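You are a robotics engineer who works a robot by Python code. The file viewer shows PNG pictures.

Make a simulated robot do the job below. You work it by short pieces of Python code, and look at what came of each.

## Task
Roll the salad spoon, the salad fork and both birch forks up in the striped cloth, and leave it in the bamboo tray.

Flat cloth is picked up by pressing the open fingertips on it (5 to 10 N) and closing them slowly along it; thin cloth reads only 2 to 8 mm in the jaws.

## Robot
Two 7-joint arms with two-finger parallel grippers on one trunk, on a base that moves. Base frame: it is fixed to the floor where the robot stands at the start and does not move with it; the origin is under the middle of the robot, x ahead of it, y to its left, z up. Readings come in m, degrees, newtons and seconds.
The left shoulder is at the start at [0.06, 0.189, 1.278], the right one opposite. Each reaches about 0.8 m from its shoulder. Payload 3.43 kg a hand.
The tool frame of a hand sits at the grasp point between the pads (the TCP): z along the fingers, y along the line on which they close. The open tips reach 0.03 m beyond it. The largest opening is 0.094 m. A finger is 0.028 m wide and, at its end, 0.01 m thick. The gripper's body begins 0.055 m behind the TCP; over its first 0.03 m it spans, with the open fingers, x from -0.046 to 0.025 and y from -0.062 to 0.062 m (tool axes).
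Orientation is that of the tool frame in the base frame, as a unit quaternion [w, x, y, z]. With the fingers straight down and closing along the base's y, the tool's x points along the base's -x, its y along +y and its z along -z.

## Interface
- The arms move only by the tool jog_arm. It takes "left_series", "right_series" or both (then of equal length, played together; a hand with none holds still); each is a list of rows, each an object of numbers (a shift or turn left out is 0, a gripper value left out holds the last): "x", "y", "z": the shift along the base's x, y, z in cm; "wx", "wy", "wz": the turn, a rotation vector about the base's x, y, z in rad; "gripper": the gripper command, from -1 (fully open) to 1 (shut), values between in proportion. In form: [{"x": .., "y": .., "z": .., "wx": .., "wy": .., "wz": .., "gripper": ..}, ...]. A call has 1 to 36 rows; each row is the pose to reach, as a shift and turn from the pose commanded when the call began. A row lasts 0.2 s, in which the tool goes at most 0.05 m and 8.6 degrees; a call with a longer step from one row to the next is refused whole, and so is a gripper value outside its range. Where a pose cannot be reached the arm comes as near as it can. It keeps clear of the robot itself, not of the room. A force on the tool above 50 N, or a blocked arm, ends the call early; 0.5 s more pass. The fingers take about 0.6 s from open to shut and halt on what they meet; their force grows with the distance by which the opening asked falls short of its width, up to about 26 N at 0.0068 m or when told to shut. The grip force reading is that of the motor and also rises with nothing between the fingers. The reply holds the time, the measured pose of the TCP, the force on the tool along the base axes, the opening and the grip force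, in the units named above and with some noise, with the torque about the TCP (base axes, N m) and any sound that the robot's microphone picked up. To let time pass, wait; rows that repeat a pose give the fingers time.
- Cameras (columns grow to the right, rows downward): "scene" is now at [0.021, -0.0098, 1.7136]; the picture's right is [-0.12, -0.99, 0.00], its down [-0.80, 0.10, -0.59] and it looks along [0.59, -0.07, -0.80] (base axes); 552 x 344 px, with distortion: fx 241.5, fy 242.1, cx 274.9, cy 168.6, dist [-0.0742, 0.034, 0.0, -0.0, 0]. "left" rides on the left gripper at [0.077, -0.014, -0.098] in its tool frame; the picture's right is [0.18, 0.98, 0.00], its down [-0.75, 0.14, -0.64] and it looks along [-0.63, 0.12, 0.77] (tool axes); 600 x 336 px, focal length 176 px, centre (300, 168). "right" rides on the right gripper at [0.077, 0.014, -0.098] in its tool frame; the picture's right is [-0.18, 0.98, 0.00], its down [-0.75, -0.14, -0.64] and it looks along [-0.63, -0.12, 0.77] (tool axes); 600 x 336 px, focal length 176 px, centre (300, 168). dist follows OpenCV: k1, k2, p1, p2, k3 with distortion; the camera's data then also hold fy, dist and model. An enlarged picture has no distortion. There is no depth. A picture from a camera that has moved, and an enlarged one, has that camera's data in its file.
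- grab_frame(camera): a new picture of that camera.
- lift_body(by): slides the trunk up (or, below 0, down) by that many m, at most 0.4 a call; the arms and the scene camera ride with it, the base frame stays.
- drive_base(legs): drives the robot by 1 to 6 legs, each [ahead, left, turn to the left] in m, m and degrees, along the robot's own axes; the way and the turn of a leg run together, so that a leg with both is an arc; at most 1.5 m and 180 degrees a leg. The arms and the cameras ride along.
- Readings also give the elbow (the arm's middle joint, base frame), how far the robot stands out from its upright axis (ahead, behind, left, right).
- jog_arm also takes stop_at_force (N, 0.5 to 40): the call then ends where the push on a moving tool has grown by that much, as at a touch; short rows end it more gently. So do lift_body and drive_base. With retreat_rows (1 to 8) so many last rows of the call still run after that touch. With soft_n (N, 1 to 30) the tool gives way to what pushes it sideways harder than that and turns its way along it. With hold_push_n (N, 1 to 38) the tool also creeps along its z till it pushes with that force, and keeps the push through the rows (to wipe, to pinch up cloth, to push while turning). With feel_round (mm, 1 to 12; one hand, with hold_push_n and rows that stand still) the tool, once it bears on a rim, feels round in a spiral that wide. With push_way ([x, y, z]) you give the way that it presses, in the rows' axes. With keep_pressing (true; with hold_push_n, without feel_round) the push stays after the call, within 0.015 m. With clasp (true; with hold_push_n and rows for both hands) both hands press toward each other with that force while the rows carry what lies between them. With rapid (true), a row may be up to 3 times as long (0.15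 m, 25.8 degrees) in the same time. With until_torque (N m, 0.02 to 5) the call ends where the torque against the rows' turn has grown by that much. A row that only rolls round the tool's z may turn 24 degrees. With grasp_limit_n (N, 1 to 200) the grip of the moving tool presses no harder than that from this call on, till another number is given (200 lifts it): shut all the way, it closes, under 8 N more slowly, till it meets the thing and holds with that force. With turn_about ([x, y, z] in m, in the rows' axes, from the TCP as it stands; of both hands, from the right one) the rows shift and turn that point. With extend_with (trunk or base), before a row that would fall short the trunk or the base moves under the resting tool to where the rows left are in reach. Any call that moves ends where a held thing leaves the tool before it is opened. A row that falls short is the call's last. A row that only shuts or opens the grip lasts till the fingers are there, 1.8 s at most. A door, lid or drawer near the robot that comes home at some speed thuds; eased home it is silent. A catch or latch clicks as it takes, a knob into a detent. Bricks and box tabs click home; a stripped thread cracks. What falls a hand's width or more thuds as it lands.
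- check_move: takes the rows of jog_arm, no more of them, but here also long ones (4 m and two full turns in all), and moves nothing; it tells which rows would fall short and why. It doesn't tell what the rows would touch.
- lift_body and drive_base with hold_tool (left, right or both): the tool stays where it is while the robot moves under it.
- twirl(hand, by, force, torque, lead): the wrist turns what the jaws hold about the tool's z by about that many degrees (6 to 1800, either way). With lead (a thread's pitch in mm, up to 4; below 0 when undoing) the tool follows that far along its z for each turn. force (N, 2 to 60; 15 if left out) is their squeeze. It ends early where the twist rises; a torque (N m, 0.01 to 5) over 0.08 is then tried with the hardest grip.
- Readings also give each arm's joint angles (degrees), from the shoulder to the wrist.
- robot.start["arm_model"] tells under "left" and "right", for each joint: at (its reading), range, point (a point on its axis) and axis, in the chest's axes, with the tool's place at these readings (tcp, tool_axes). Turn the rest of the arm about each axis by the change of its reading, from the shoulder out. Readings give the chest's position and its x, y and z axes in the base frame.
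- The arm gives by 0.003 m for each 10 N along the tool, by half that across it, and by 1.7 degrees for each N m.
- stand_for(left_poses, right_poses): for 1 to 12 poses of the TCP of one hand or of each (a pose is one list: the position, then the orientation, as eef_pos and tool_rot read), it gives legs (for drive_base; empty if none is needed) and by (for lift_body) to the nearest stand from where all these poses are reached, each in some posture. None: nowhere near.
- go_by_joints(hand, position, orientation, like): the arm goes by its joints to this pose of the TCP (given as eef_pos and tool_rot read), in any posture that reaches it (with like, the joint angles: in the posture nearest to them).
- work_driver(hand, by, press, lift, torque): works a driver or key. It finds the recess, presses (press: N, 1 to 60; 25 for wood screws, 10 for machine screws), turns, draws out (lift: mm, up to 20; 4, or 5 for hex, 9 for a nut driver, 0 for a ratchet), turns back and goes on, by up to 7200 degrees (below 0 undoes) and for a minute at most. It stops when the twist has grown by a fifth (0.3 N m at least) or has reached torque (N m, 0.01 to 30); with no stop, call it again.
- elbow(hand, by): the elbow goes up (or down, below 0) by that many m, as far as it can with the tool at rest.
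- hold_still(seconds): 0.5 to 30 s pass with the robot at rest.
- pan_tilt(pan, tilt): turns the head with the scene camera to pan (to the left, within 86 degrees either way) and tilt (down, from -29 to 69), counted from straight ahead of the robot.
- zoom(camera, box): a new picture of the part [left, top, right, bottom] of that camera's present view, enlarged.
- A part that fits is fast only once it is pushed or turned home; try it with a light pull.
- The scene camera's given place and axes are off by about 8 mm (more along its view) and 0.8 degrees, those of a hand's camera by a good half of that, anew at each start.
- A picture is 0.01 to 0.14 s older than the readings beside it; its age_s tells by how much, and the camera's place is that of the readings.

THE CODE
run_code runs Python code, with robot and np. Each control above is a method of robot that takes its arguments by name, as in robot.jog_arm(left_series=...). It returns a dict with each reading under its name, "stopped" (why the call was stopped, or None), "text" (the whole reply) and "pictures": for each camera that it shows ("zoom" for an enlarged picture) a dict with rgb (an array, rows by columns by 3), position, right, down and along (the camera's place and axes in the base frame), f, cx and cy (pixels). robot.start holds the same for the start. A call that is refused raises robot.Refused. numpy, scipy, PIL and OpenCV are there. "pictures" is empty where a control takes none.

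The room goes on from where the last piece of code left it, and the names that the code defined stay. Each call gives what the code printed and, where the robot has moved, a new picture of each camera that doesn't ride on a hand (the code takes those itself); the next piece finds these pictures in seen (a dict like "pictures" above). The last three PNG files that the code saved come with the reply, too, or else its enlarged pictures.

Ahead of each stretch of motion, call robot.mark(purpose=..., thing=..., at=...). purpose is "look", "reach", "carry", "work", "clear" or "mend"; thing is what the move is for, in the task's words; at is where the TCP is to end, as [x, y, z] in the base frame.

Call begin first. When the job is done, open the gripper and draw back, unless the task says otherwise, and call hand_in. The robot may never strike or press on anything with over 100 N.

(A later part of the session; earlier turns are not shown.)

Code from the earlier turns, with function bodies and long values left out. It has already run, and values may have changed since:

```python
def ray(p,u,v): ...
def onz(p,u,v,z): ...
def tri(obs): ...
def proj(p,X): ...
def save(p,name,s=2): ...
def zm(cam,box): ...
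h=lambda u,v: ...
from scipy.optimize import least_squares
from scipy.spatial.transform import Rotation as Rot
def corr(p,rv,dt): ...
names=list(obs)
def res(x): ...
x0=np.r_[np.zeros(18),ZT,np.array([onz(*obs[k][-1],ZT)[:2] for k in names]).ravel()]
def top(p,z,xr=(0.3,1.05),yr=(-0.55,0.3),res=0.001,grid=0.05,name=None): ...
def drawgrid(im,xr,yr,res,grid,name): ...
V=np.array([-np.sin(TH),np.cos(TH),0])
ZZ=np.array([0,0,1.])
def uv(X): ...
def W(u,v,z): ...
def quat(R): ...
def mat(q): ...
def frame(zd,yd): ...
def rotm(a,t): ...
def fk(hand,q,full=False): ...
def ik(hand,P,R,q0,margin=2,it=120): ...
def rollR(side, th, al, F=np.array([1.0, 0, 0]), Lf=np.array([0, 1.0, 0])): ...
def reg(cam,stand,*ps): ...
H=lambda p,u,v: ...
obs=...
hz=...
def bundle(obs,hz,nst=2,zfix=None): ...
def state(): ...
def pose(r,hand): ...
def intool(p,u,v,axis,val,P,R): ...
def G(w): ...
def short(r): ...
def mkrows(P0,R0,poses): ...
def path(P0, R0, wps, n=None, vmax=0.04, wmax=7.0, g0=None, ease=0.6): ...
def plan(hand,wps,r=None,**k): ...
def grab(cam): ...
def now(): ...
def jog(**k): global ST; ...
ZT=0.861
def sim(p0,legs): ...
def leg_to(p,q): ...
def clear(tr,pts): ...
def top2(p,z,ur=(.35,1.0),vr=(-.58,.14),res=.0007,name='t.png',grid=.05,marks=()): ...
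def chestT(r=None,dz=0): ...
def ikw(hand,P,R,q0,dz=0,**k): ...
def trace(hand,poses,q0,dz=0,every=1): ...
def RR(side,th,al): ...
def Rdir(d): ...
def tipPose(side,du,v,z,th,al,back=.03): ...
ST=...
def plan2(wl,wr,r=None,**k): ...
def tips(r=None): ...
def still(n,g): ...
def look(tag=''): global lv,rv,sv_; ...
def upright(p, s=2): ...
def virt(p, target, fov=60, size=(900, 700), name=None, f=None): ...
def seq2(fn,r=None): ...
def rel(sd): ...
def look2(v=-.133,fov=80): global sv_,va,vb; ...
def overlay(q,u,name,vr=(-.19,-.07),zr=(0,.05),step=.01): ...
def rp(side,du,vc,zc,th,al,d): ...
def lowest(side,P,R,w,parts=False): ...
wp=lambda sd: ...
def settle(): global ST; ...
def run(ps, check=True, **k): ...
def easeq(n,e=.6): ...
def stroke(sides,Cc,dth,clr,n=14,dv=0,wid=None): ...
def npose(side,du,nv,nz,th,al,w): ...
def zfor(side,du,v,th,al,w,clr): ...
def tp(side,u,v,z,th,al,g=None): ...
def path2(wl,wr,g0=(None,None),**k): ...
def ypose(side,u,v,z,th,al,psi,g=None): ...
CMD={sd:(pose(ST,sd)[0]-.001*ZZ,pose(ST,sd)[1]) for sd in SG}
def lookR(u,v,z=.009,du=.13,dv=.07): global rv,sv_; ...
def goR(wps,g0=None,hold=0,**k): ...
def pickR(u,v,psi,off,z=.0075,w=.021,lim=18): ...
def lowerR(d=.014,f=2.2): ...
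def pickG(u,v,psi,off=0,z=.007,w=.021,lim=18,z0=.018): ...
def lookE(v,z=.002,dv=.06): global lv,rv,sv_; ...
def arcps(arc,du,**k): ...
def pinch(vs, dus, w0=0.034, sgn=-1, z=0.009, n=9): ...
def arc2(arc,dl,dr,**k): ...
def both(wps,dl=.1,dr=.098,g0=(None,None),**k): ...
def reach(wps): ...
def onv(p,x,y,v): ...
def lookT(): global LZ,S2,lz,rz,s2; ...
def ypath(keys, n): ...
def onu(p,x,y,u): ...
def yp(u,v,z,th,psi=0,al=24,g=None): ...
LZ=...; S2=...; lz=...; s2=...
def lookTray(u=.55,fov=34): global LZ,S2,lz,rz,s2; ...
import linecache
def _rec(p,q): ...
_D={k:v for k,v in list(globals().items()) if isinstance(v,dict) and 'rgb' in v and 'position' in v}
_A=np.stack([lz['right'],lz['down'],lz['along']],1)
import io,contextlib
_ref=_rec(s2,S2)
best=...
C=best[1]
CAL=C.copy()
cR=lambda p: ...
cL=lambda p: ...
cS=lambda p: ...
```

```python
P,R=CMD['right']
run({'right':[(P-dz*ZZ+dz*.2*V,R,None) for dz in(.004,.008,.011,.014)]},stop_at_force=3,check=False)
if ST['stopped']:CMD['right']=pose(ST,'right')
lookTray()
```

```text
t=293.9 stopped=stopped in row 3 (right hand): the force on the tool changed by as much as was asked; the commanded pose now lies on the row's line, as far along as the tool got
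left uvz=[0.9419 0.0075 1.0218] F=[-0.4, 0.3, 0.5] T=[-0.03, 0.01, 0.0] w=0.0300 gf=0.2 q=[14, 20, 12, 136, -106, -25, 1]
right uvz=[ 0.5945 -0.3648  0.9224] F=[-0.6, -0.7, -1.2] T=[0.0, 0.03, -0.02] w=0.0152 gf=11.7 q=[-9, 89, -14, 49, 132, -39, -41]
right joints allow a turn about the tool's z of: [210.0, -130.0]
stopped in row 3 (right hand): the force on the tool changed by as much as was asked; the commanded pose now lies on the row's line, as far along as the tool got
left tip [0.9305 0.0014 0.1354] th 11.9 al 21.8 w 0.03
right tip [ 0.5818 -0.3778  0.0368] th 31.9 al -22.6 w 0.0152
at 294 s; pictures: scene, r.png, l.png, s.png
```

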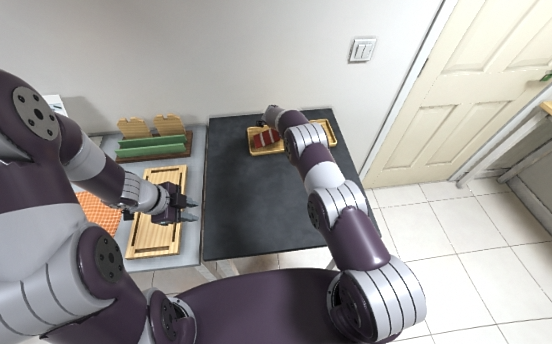

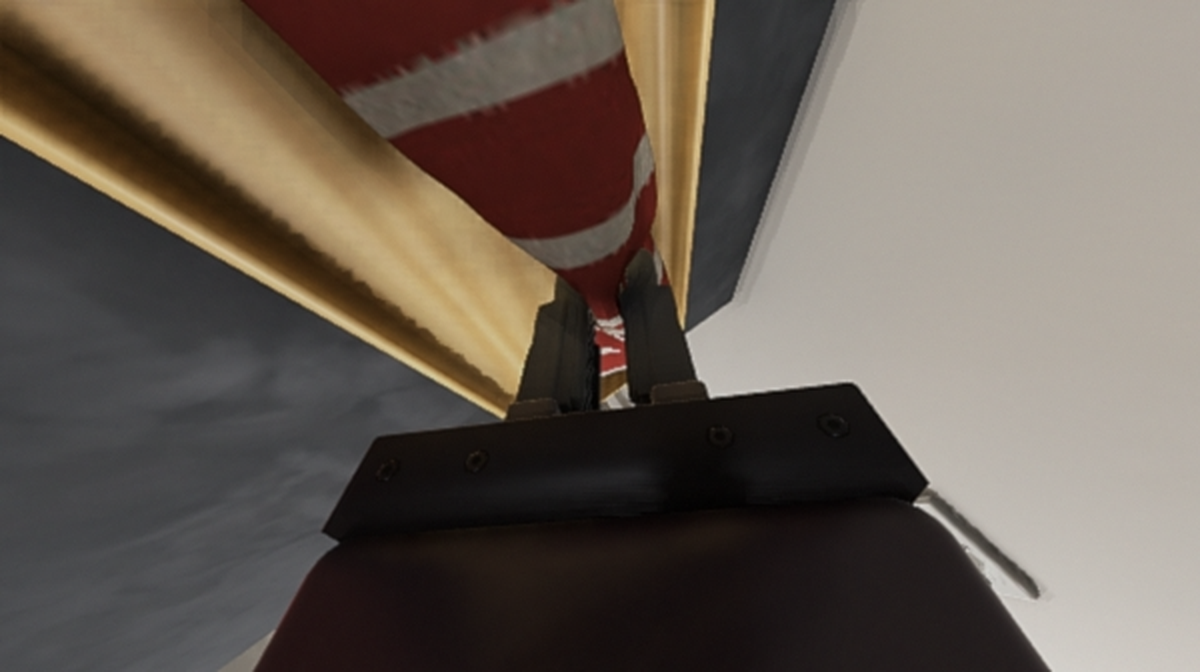

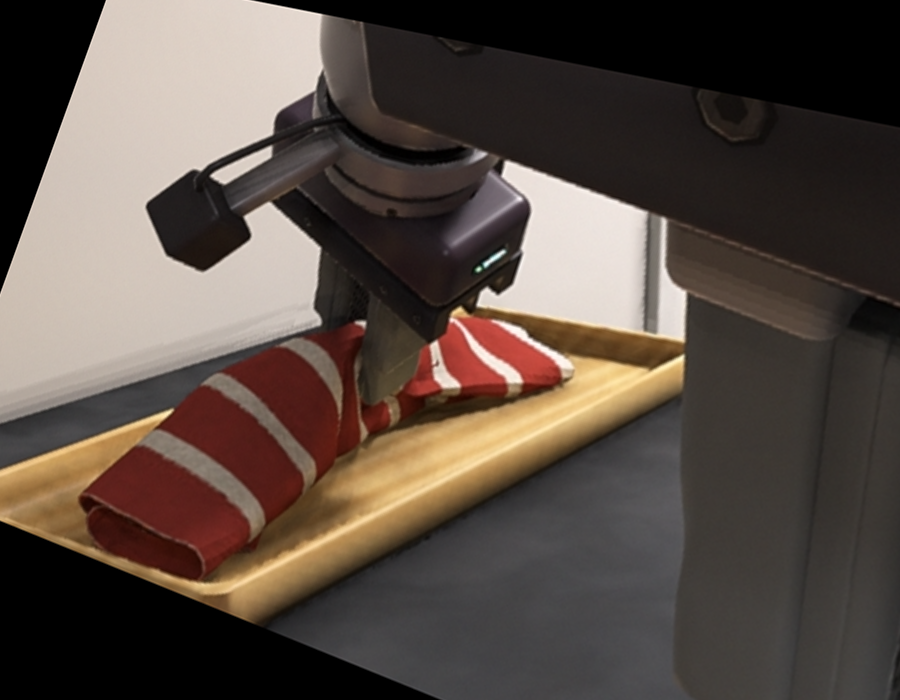

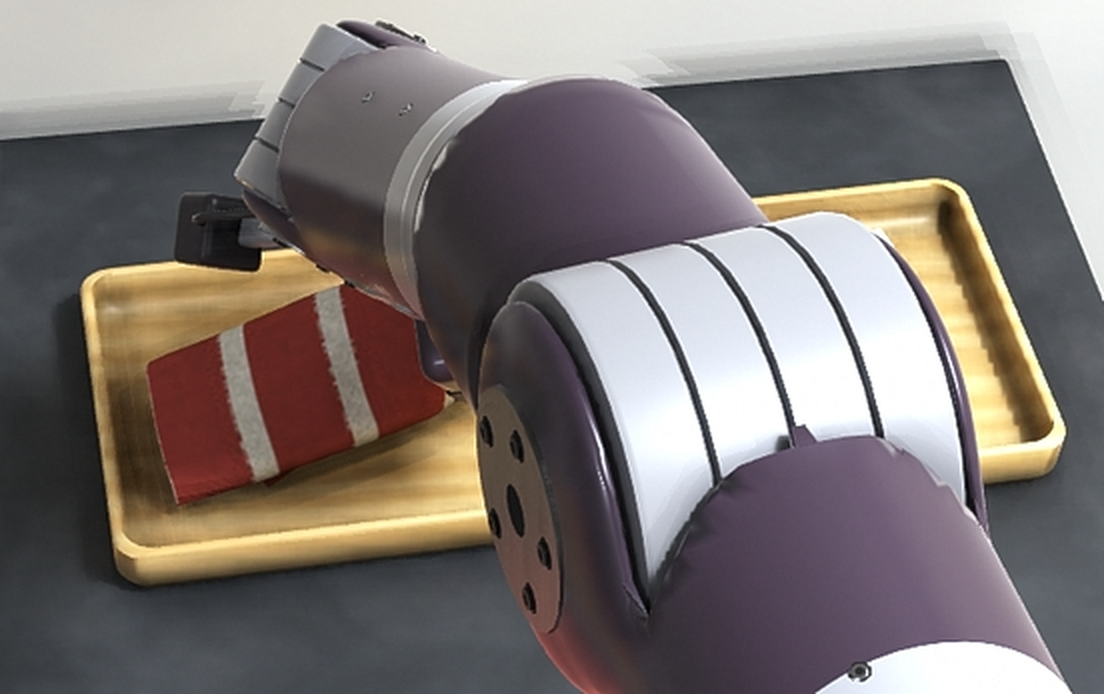

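```python
robot.mark(purpose='clear',thing='cloth roll in the bamboo tray',at=list(map(float,W(.5,-.12,ZT+.2))))
P,R=CMD['right']
run({'right':[(P,R,G(w)) for w in(.02,.026,.033,.04,.046,.05)]},check=False)
ps=goR([(P-.03*R[:,2],R,G(.05)),yp(.585,-.335,.105,26,0,g=G(.05)),yp(.54,-.22,.17,18,0,g=G(.05)),yp(.48,-.1,.18,12,0,g=G(.05))],g0=G(.05),vmax=.03)
run({'right':ps})
lookTray()
```

```text
t=296.4 stopped=None
left uvz=[0.942  0.0077 1.0219] F=[0.3, 0.2, -0.7] T=[0.0, -0.01, 0.05] w=0.0300 gf=0.1 q=[14, 20, 12, 136, -106, -25, 1]
right uvz=[ 0.5944 -0.3644  0.9224] F=[0.7, 0.1, 0.0] T=[-0.01, -0.03, -0.06] w=0.0504 gf=0.1 q=[-9, 89, -14, 49, 132, -39, -42]
right joints allow a turn about the tool's z of: [210.0, -130.0]
left tip [0.9304 0.0012 0.1353] th 11.9 al 21.8 w 0.03
right tip [ 0.5825 -0.3758  0.0367] th 31.7 al -22.8 w 0.0504
t=299.6 stopped=None
left uvz=[0.9411 0.0086 1.0223] F=[-0.2, -0.3, 0.3] T=[0.02, -0.01, 0.0] w=0.0300 gf=0.1 q=[14, 20, 12, 136, -106, -25, 1]
right uvz=[ 0.4929 -0.0965  1.0669] F=[-1.0, 0.3, 0.5] T=[-0.01, -0.01, -0.01] w=0.0504 gf=0.1 q=[0, 28, -2, 122, 126, -30, -42]
right joints allow a turn about the tool's z of: [220.0, -130.0]
left tip [0.9298 0.0015 0.1358] th 12.0 al 21.7 w 0.03
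right tip [ 0.48   -0.1005  0.1792] th 12.7 al -23.7 w 0.0504
at 300 s; pictures: scene, r.png, l.png, s.png
```

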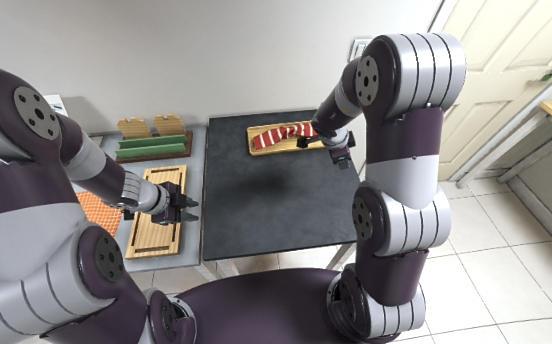

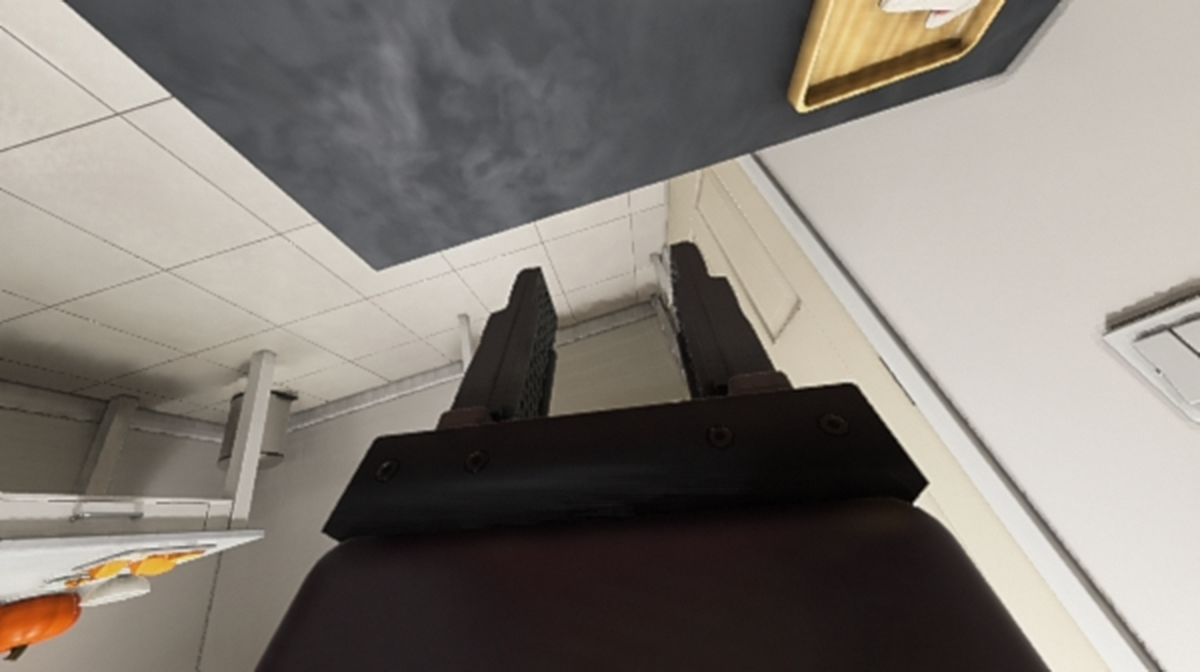

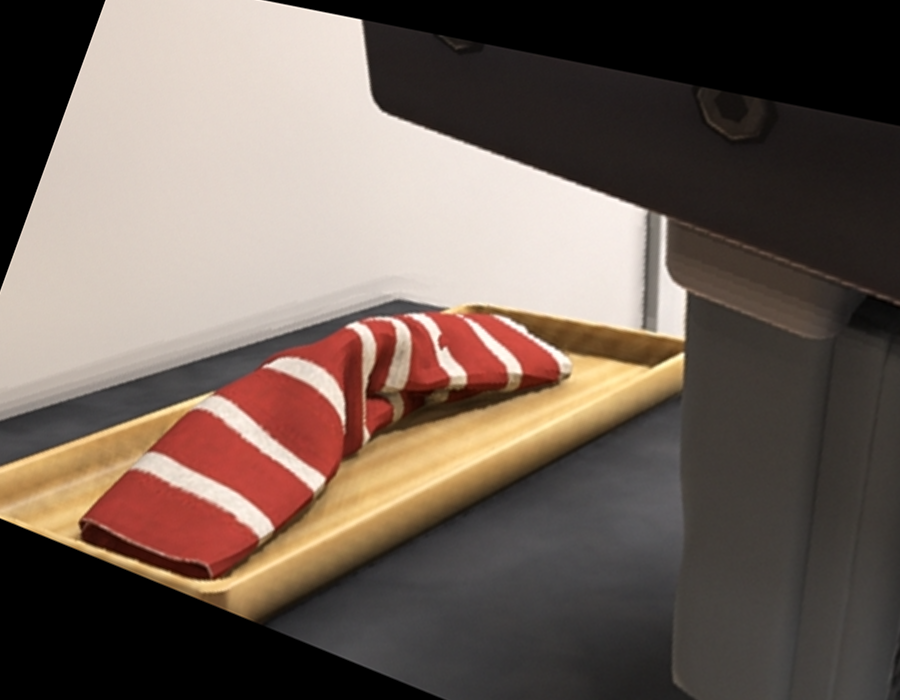

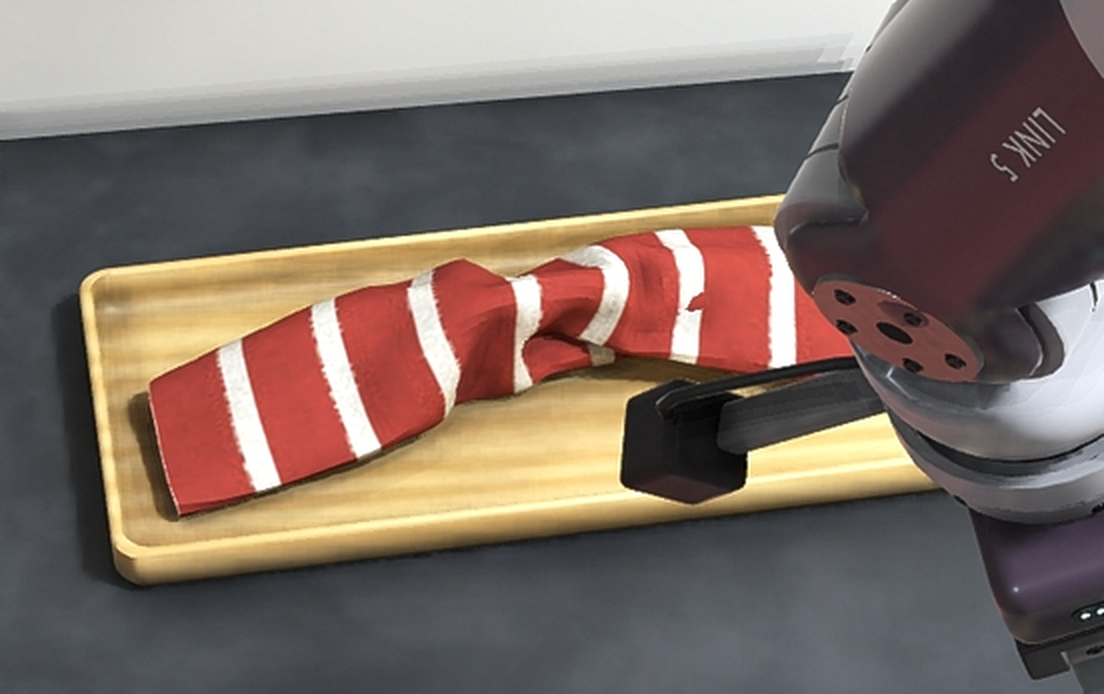

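```python
rz=zm('right',[400,0,520,68]);save(rz,'r.png')
s2=zm('scene',[262,112,322,150]);save(s2,'s.png');S2=cS(s2)
c=proj(cL(grab('left')),W(.62,-.36,ZT+.025)[None])[0][0]
lz=zm('left',[int(c[0]-50),int(c[1]-28),int(c[0]+50),int(c[1]+28)]);save(lz,'l.png')
print(ST['text'][-600:])
```

```text
, 0.968, 0.098, -0.194]
right_ft_force: [-1.0, 0.3, 0.5]
right_wrist_torque: [-0.01, -0.01, -0.01]
right_grip_width: 0.0504
right_grasp_force: 0.1
right_joint angles: [0.4, 28.0, -1.6, 122.5, 125.9, -29.9, -41.5]
right_elbow: [0.538, 0.2319, 1.4639]
right joints allow a turn about the tool's z of: [220.0, -130.0]
trunk travel left (down, up): [-0.77, 0.22]
robot x, y, heading: [0.6673, 0.5074, -76.8]
stands out: [0.488, 0.247, 0.315, 0.3]
chest position: [0.6687, 0.5041, 1.1982]
chest axes: [[0.2271, -0.9739, -0.0013], [0.9739, 0.2271, 0.0], [0.0003, -0.0013, 1.0]]
head pan, tilt: [-6.9, 53.5]
at 300 s; pictures: r.png, s.png, l.png
```

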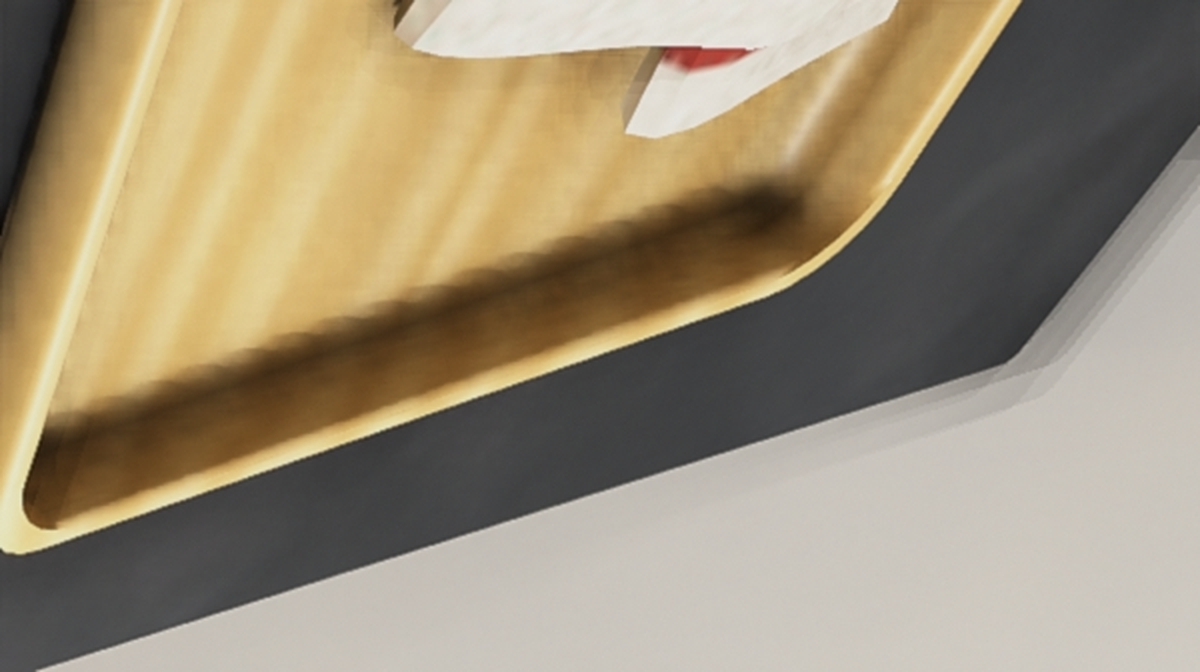

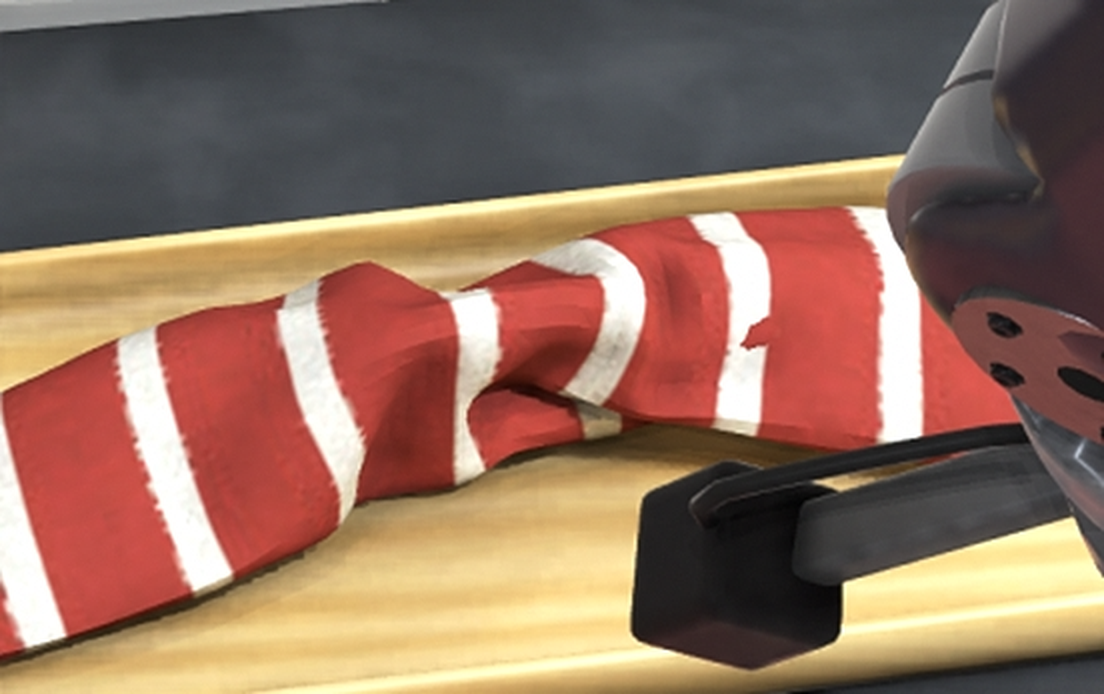

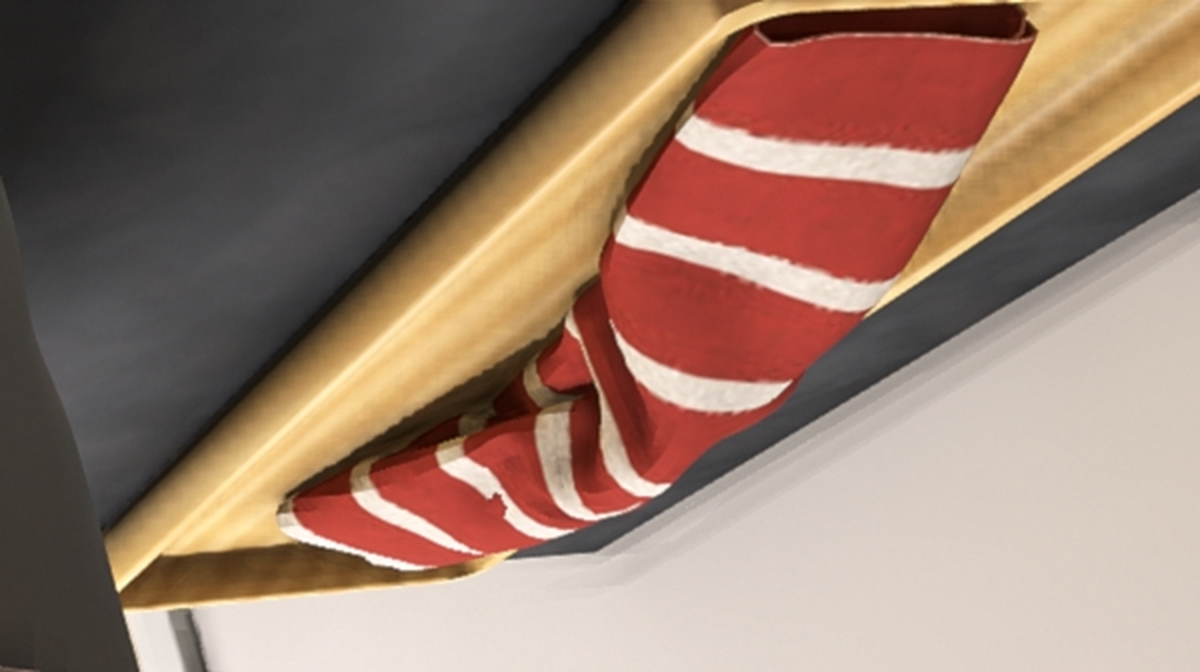

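```python
robot.mark(purpose='clear',thing='cloth roll in the bamboo tray',at=list(map(float,W(.43,.0,ZT+.2))))
ps=goR([yp(.42,-.005,.17,14,0,g=-1)],g0=G(.05),vmax=.025)
PL,RL=CMD['left']
run({'right':ps,'left':[(PL,RL,-1)]*len(ps)})
r_=robot.hold_still(seconds=3)
s2=zm('scene',[240,103,340,166]);save(s2,'s.png');S2=cS(s2)
top2(S2,ZT+.022,ur=(.37,.81),vr=(-.5,-.25),res=.0004,name='t.png',grid=.02)
rz=grab('right');save(rz,'r.png')
```

```text
t=301.8 stopped=None
left uvz=[0.9423 0.0088 1.0213] F=[-0.6, 0.1, 0.9] T=[-0.02, -0.01, -0.01] w=0.0940 gf=0.1 q=[14, 20, 11, 136, -106, -25, 2]
right uvz=[4.3190e-01 1.0000e-03 1.0578e+00] F=[-0.4, -0.2, -1.0] T=[0.0, 0.0, 0.01] w=0.0941 gf=0.1 q=[14, 11, 13, 137, 88, -20, -14]
left joints allow a turn about the tool's z of: [200.0, -170.0]
right joints allow a turn about the tool's z of: [220.0, -160.0]
left tip [9.305e-01 8.000e-04 1.359e-01] th 11.9 al 21.8 w 0.094
right tip [ 0.4189 -0.0046  0.1715] th 14.9 al -23.7 w 0.0941
at 305 s; pictures: scene, s.png, t.png, r.png
```

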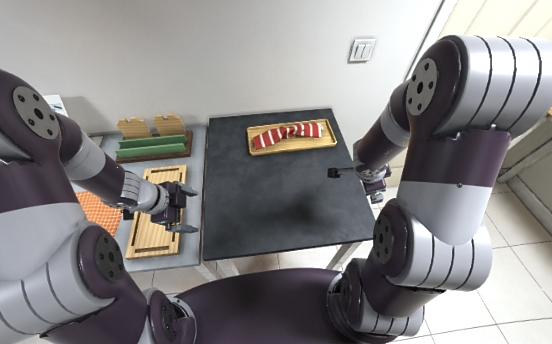

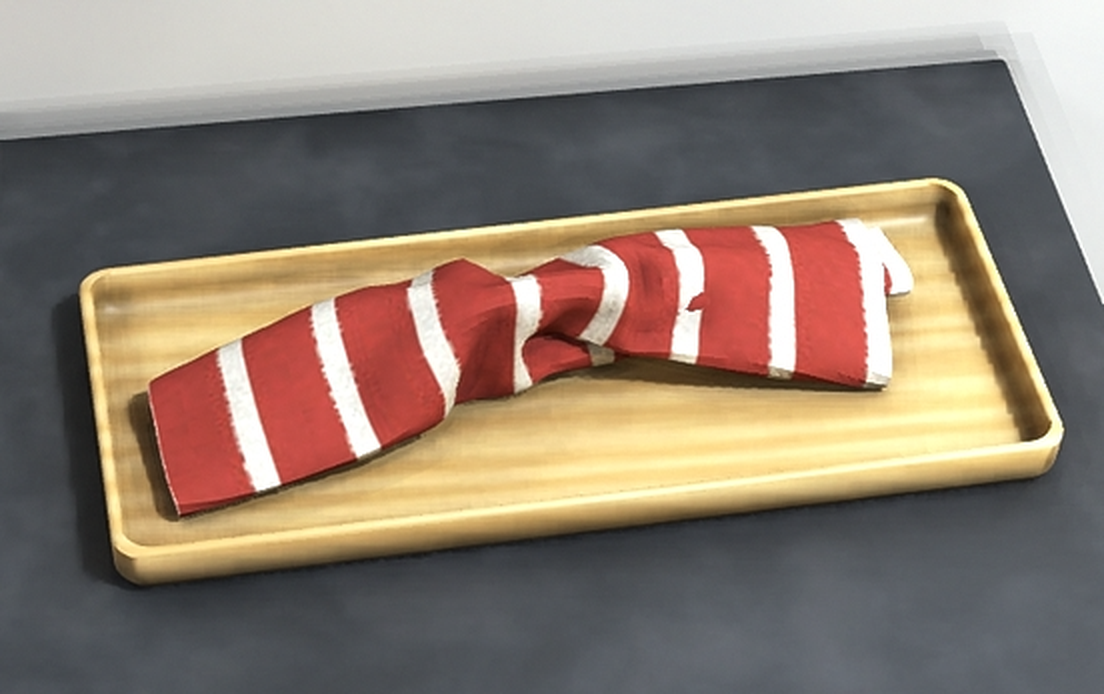

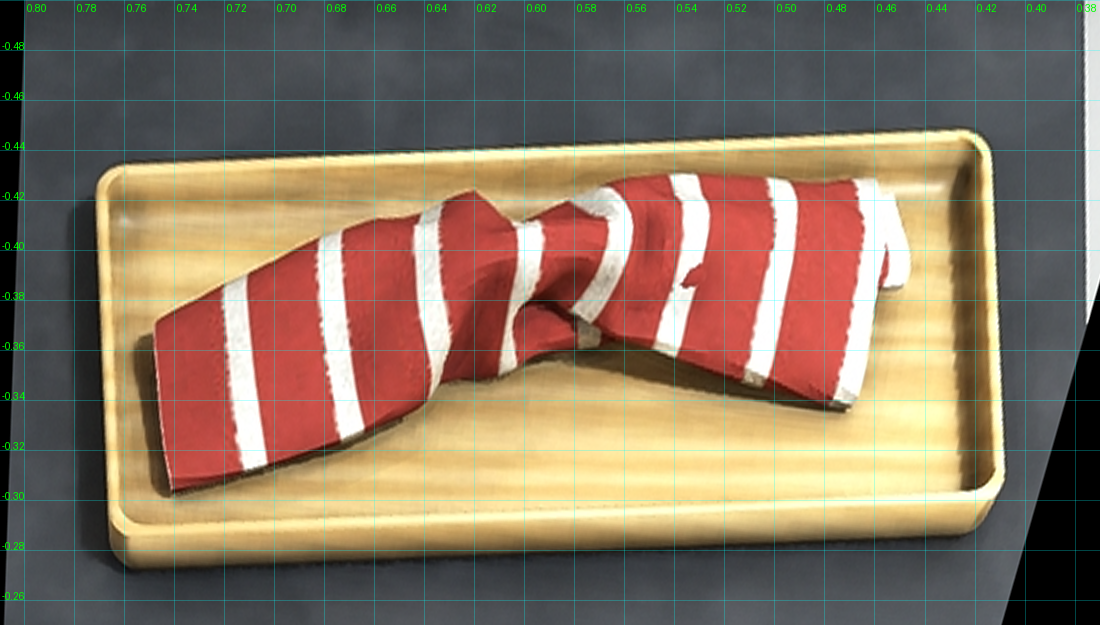

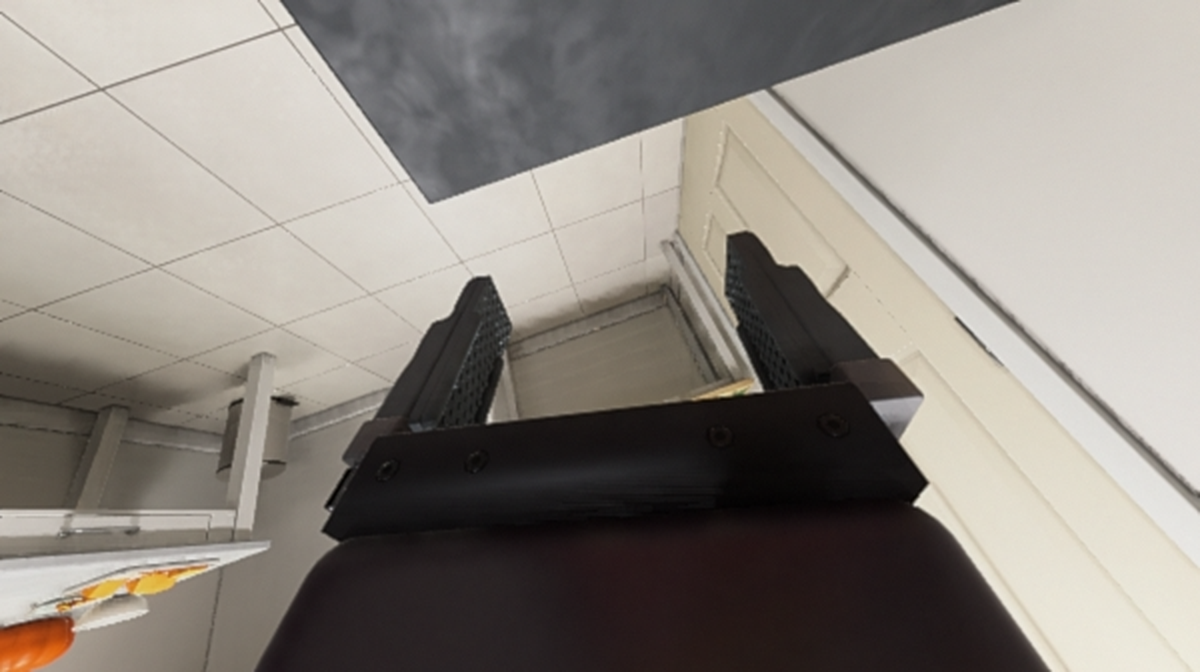

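Request:
hand_in()

```text
Handed in.
```

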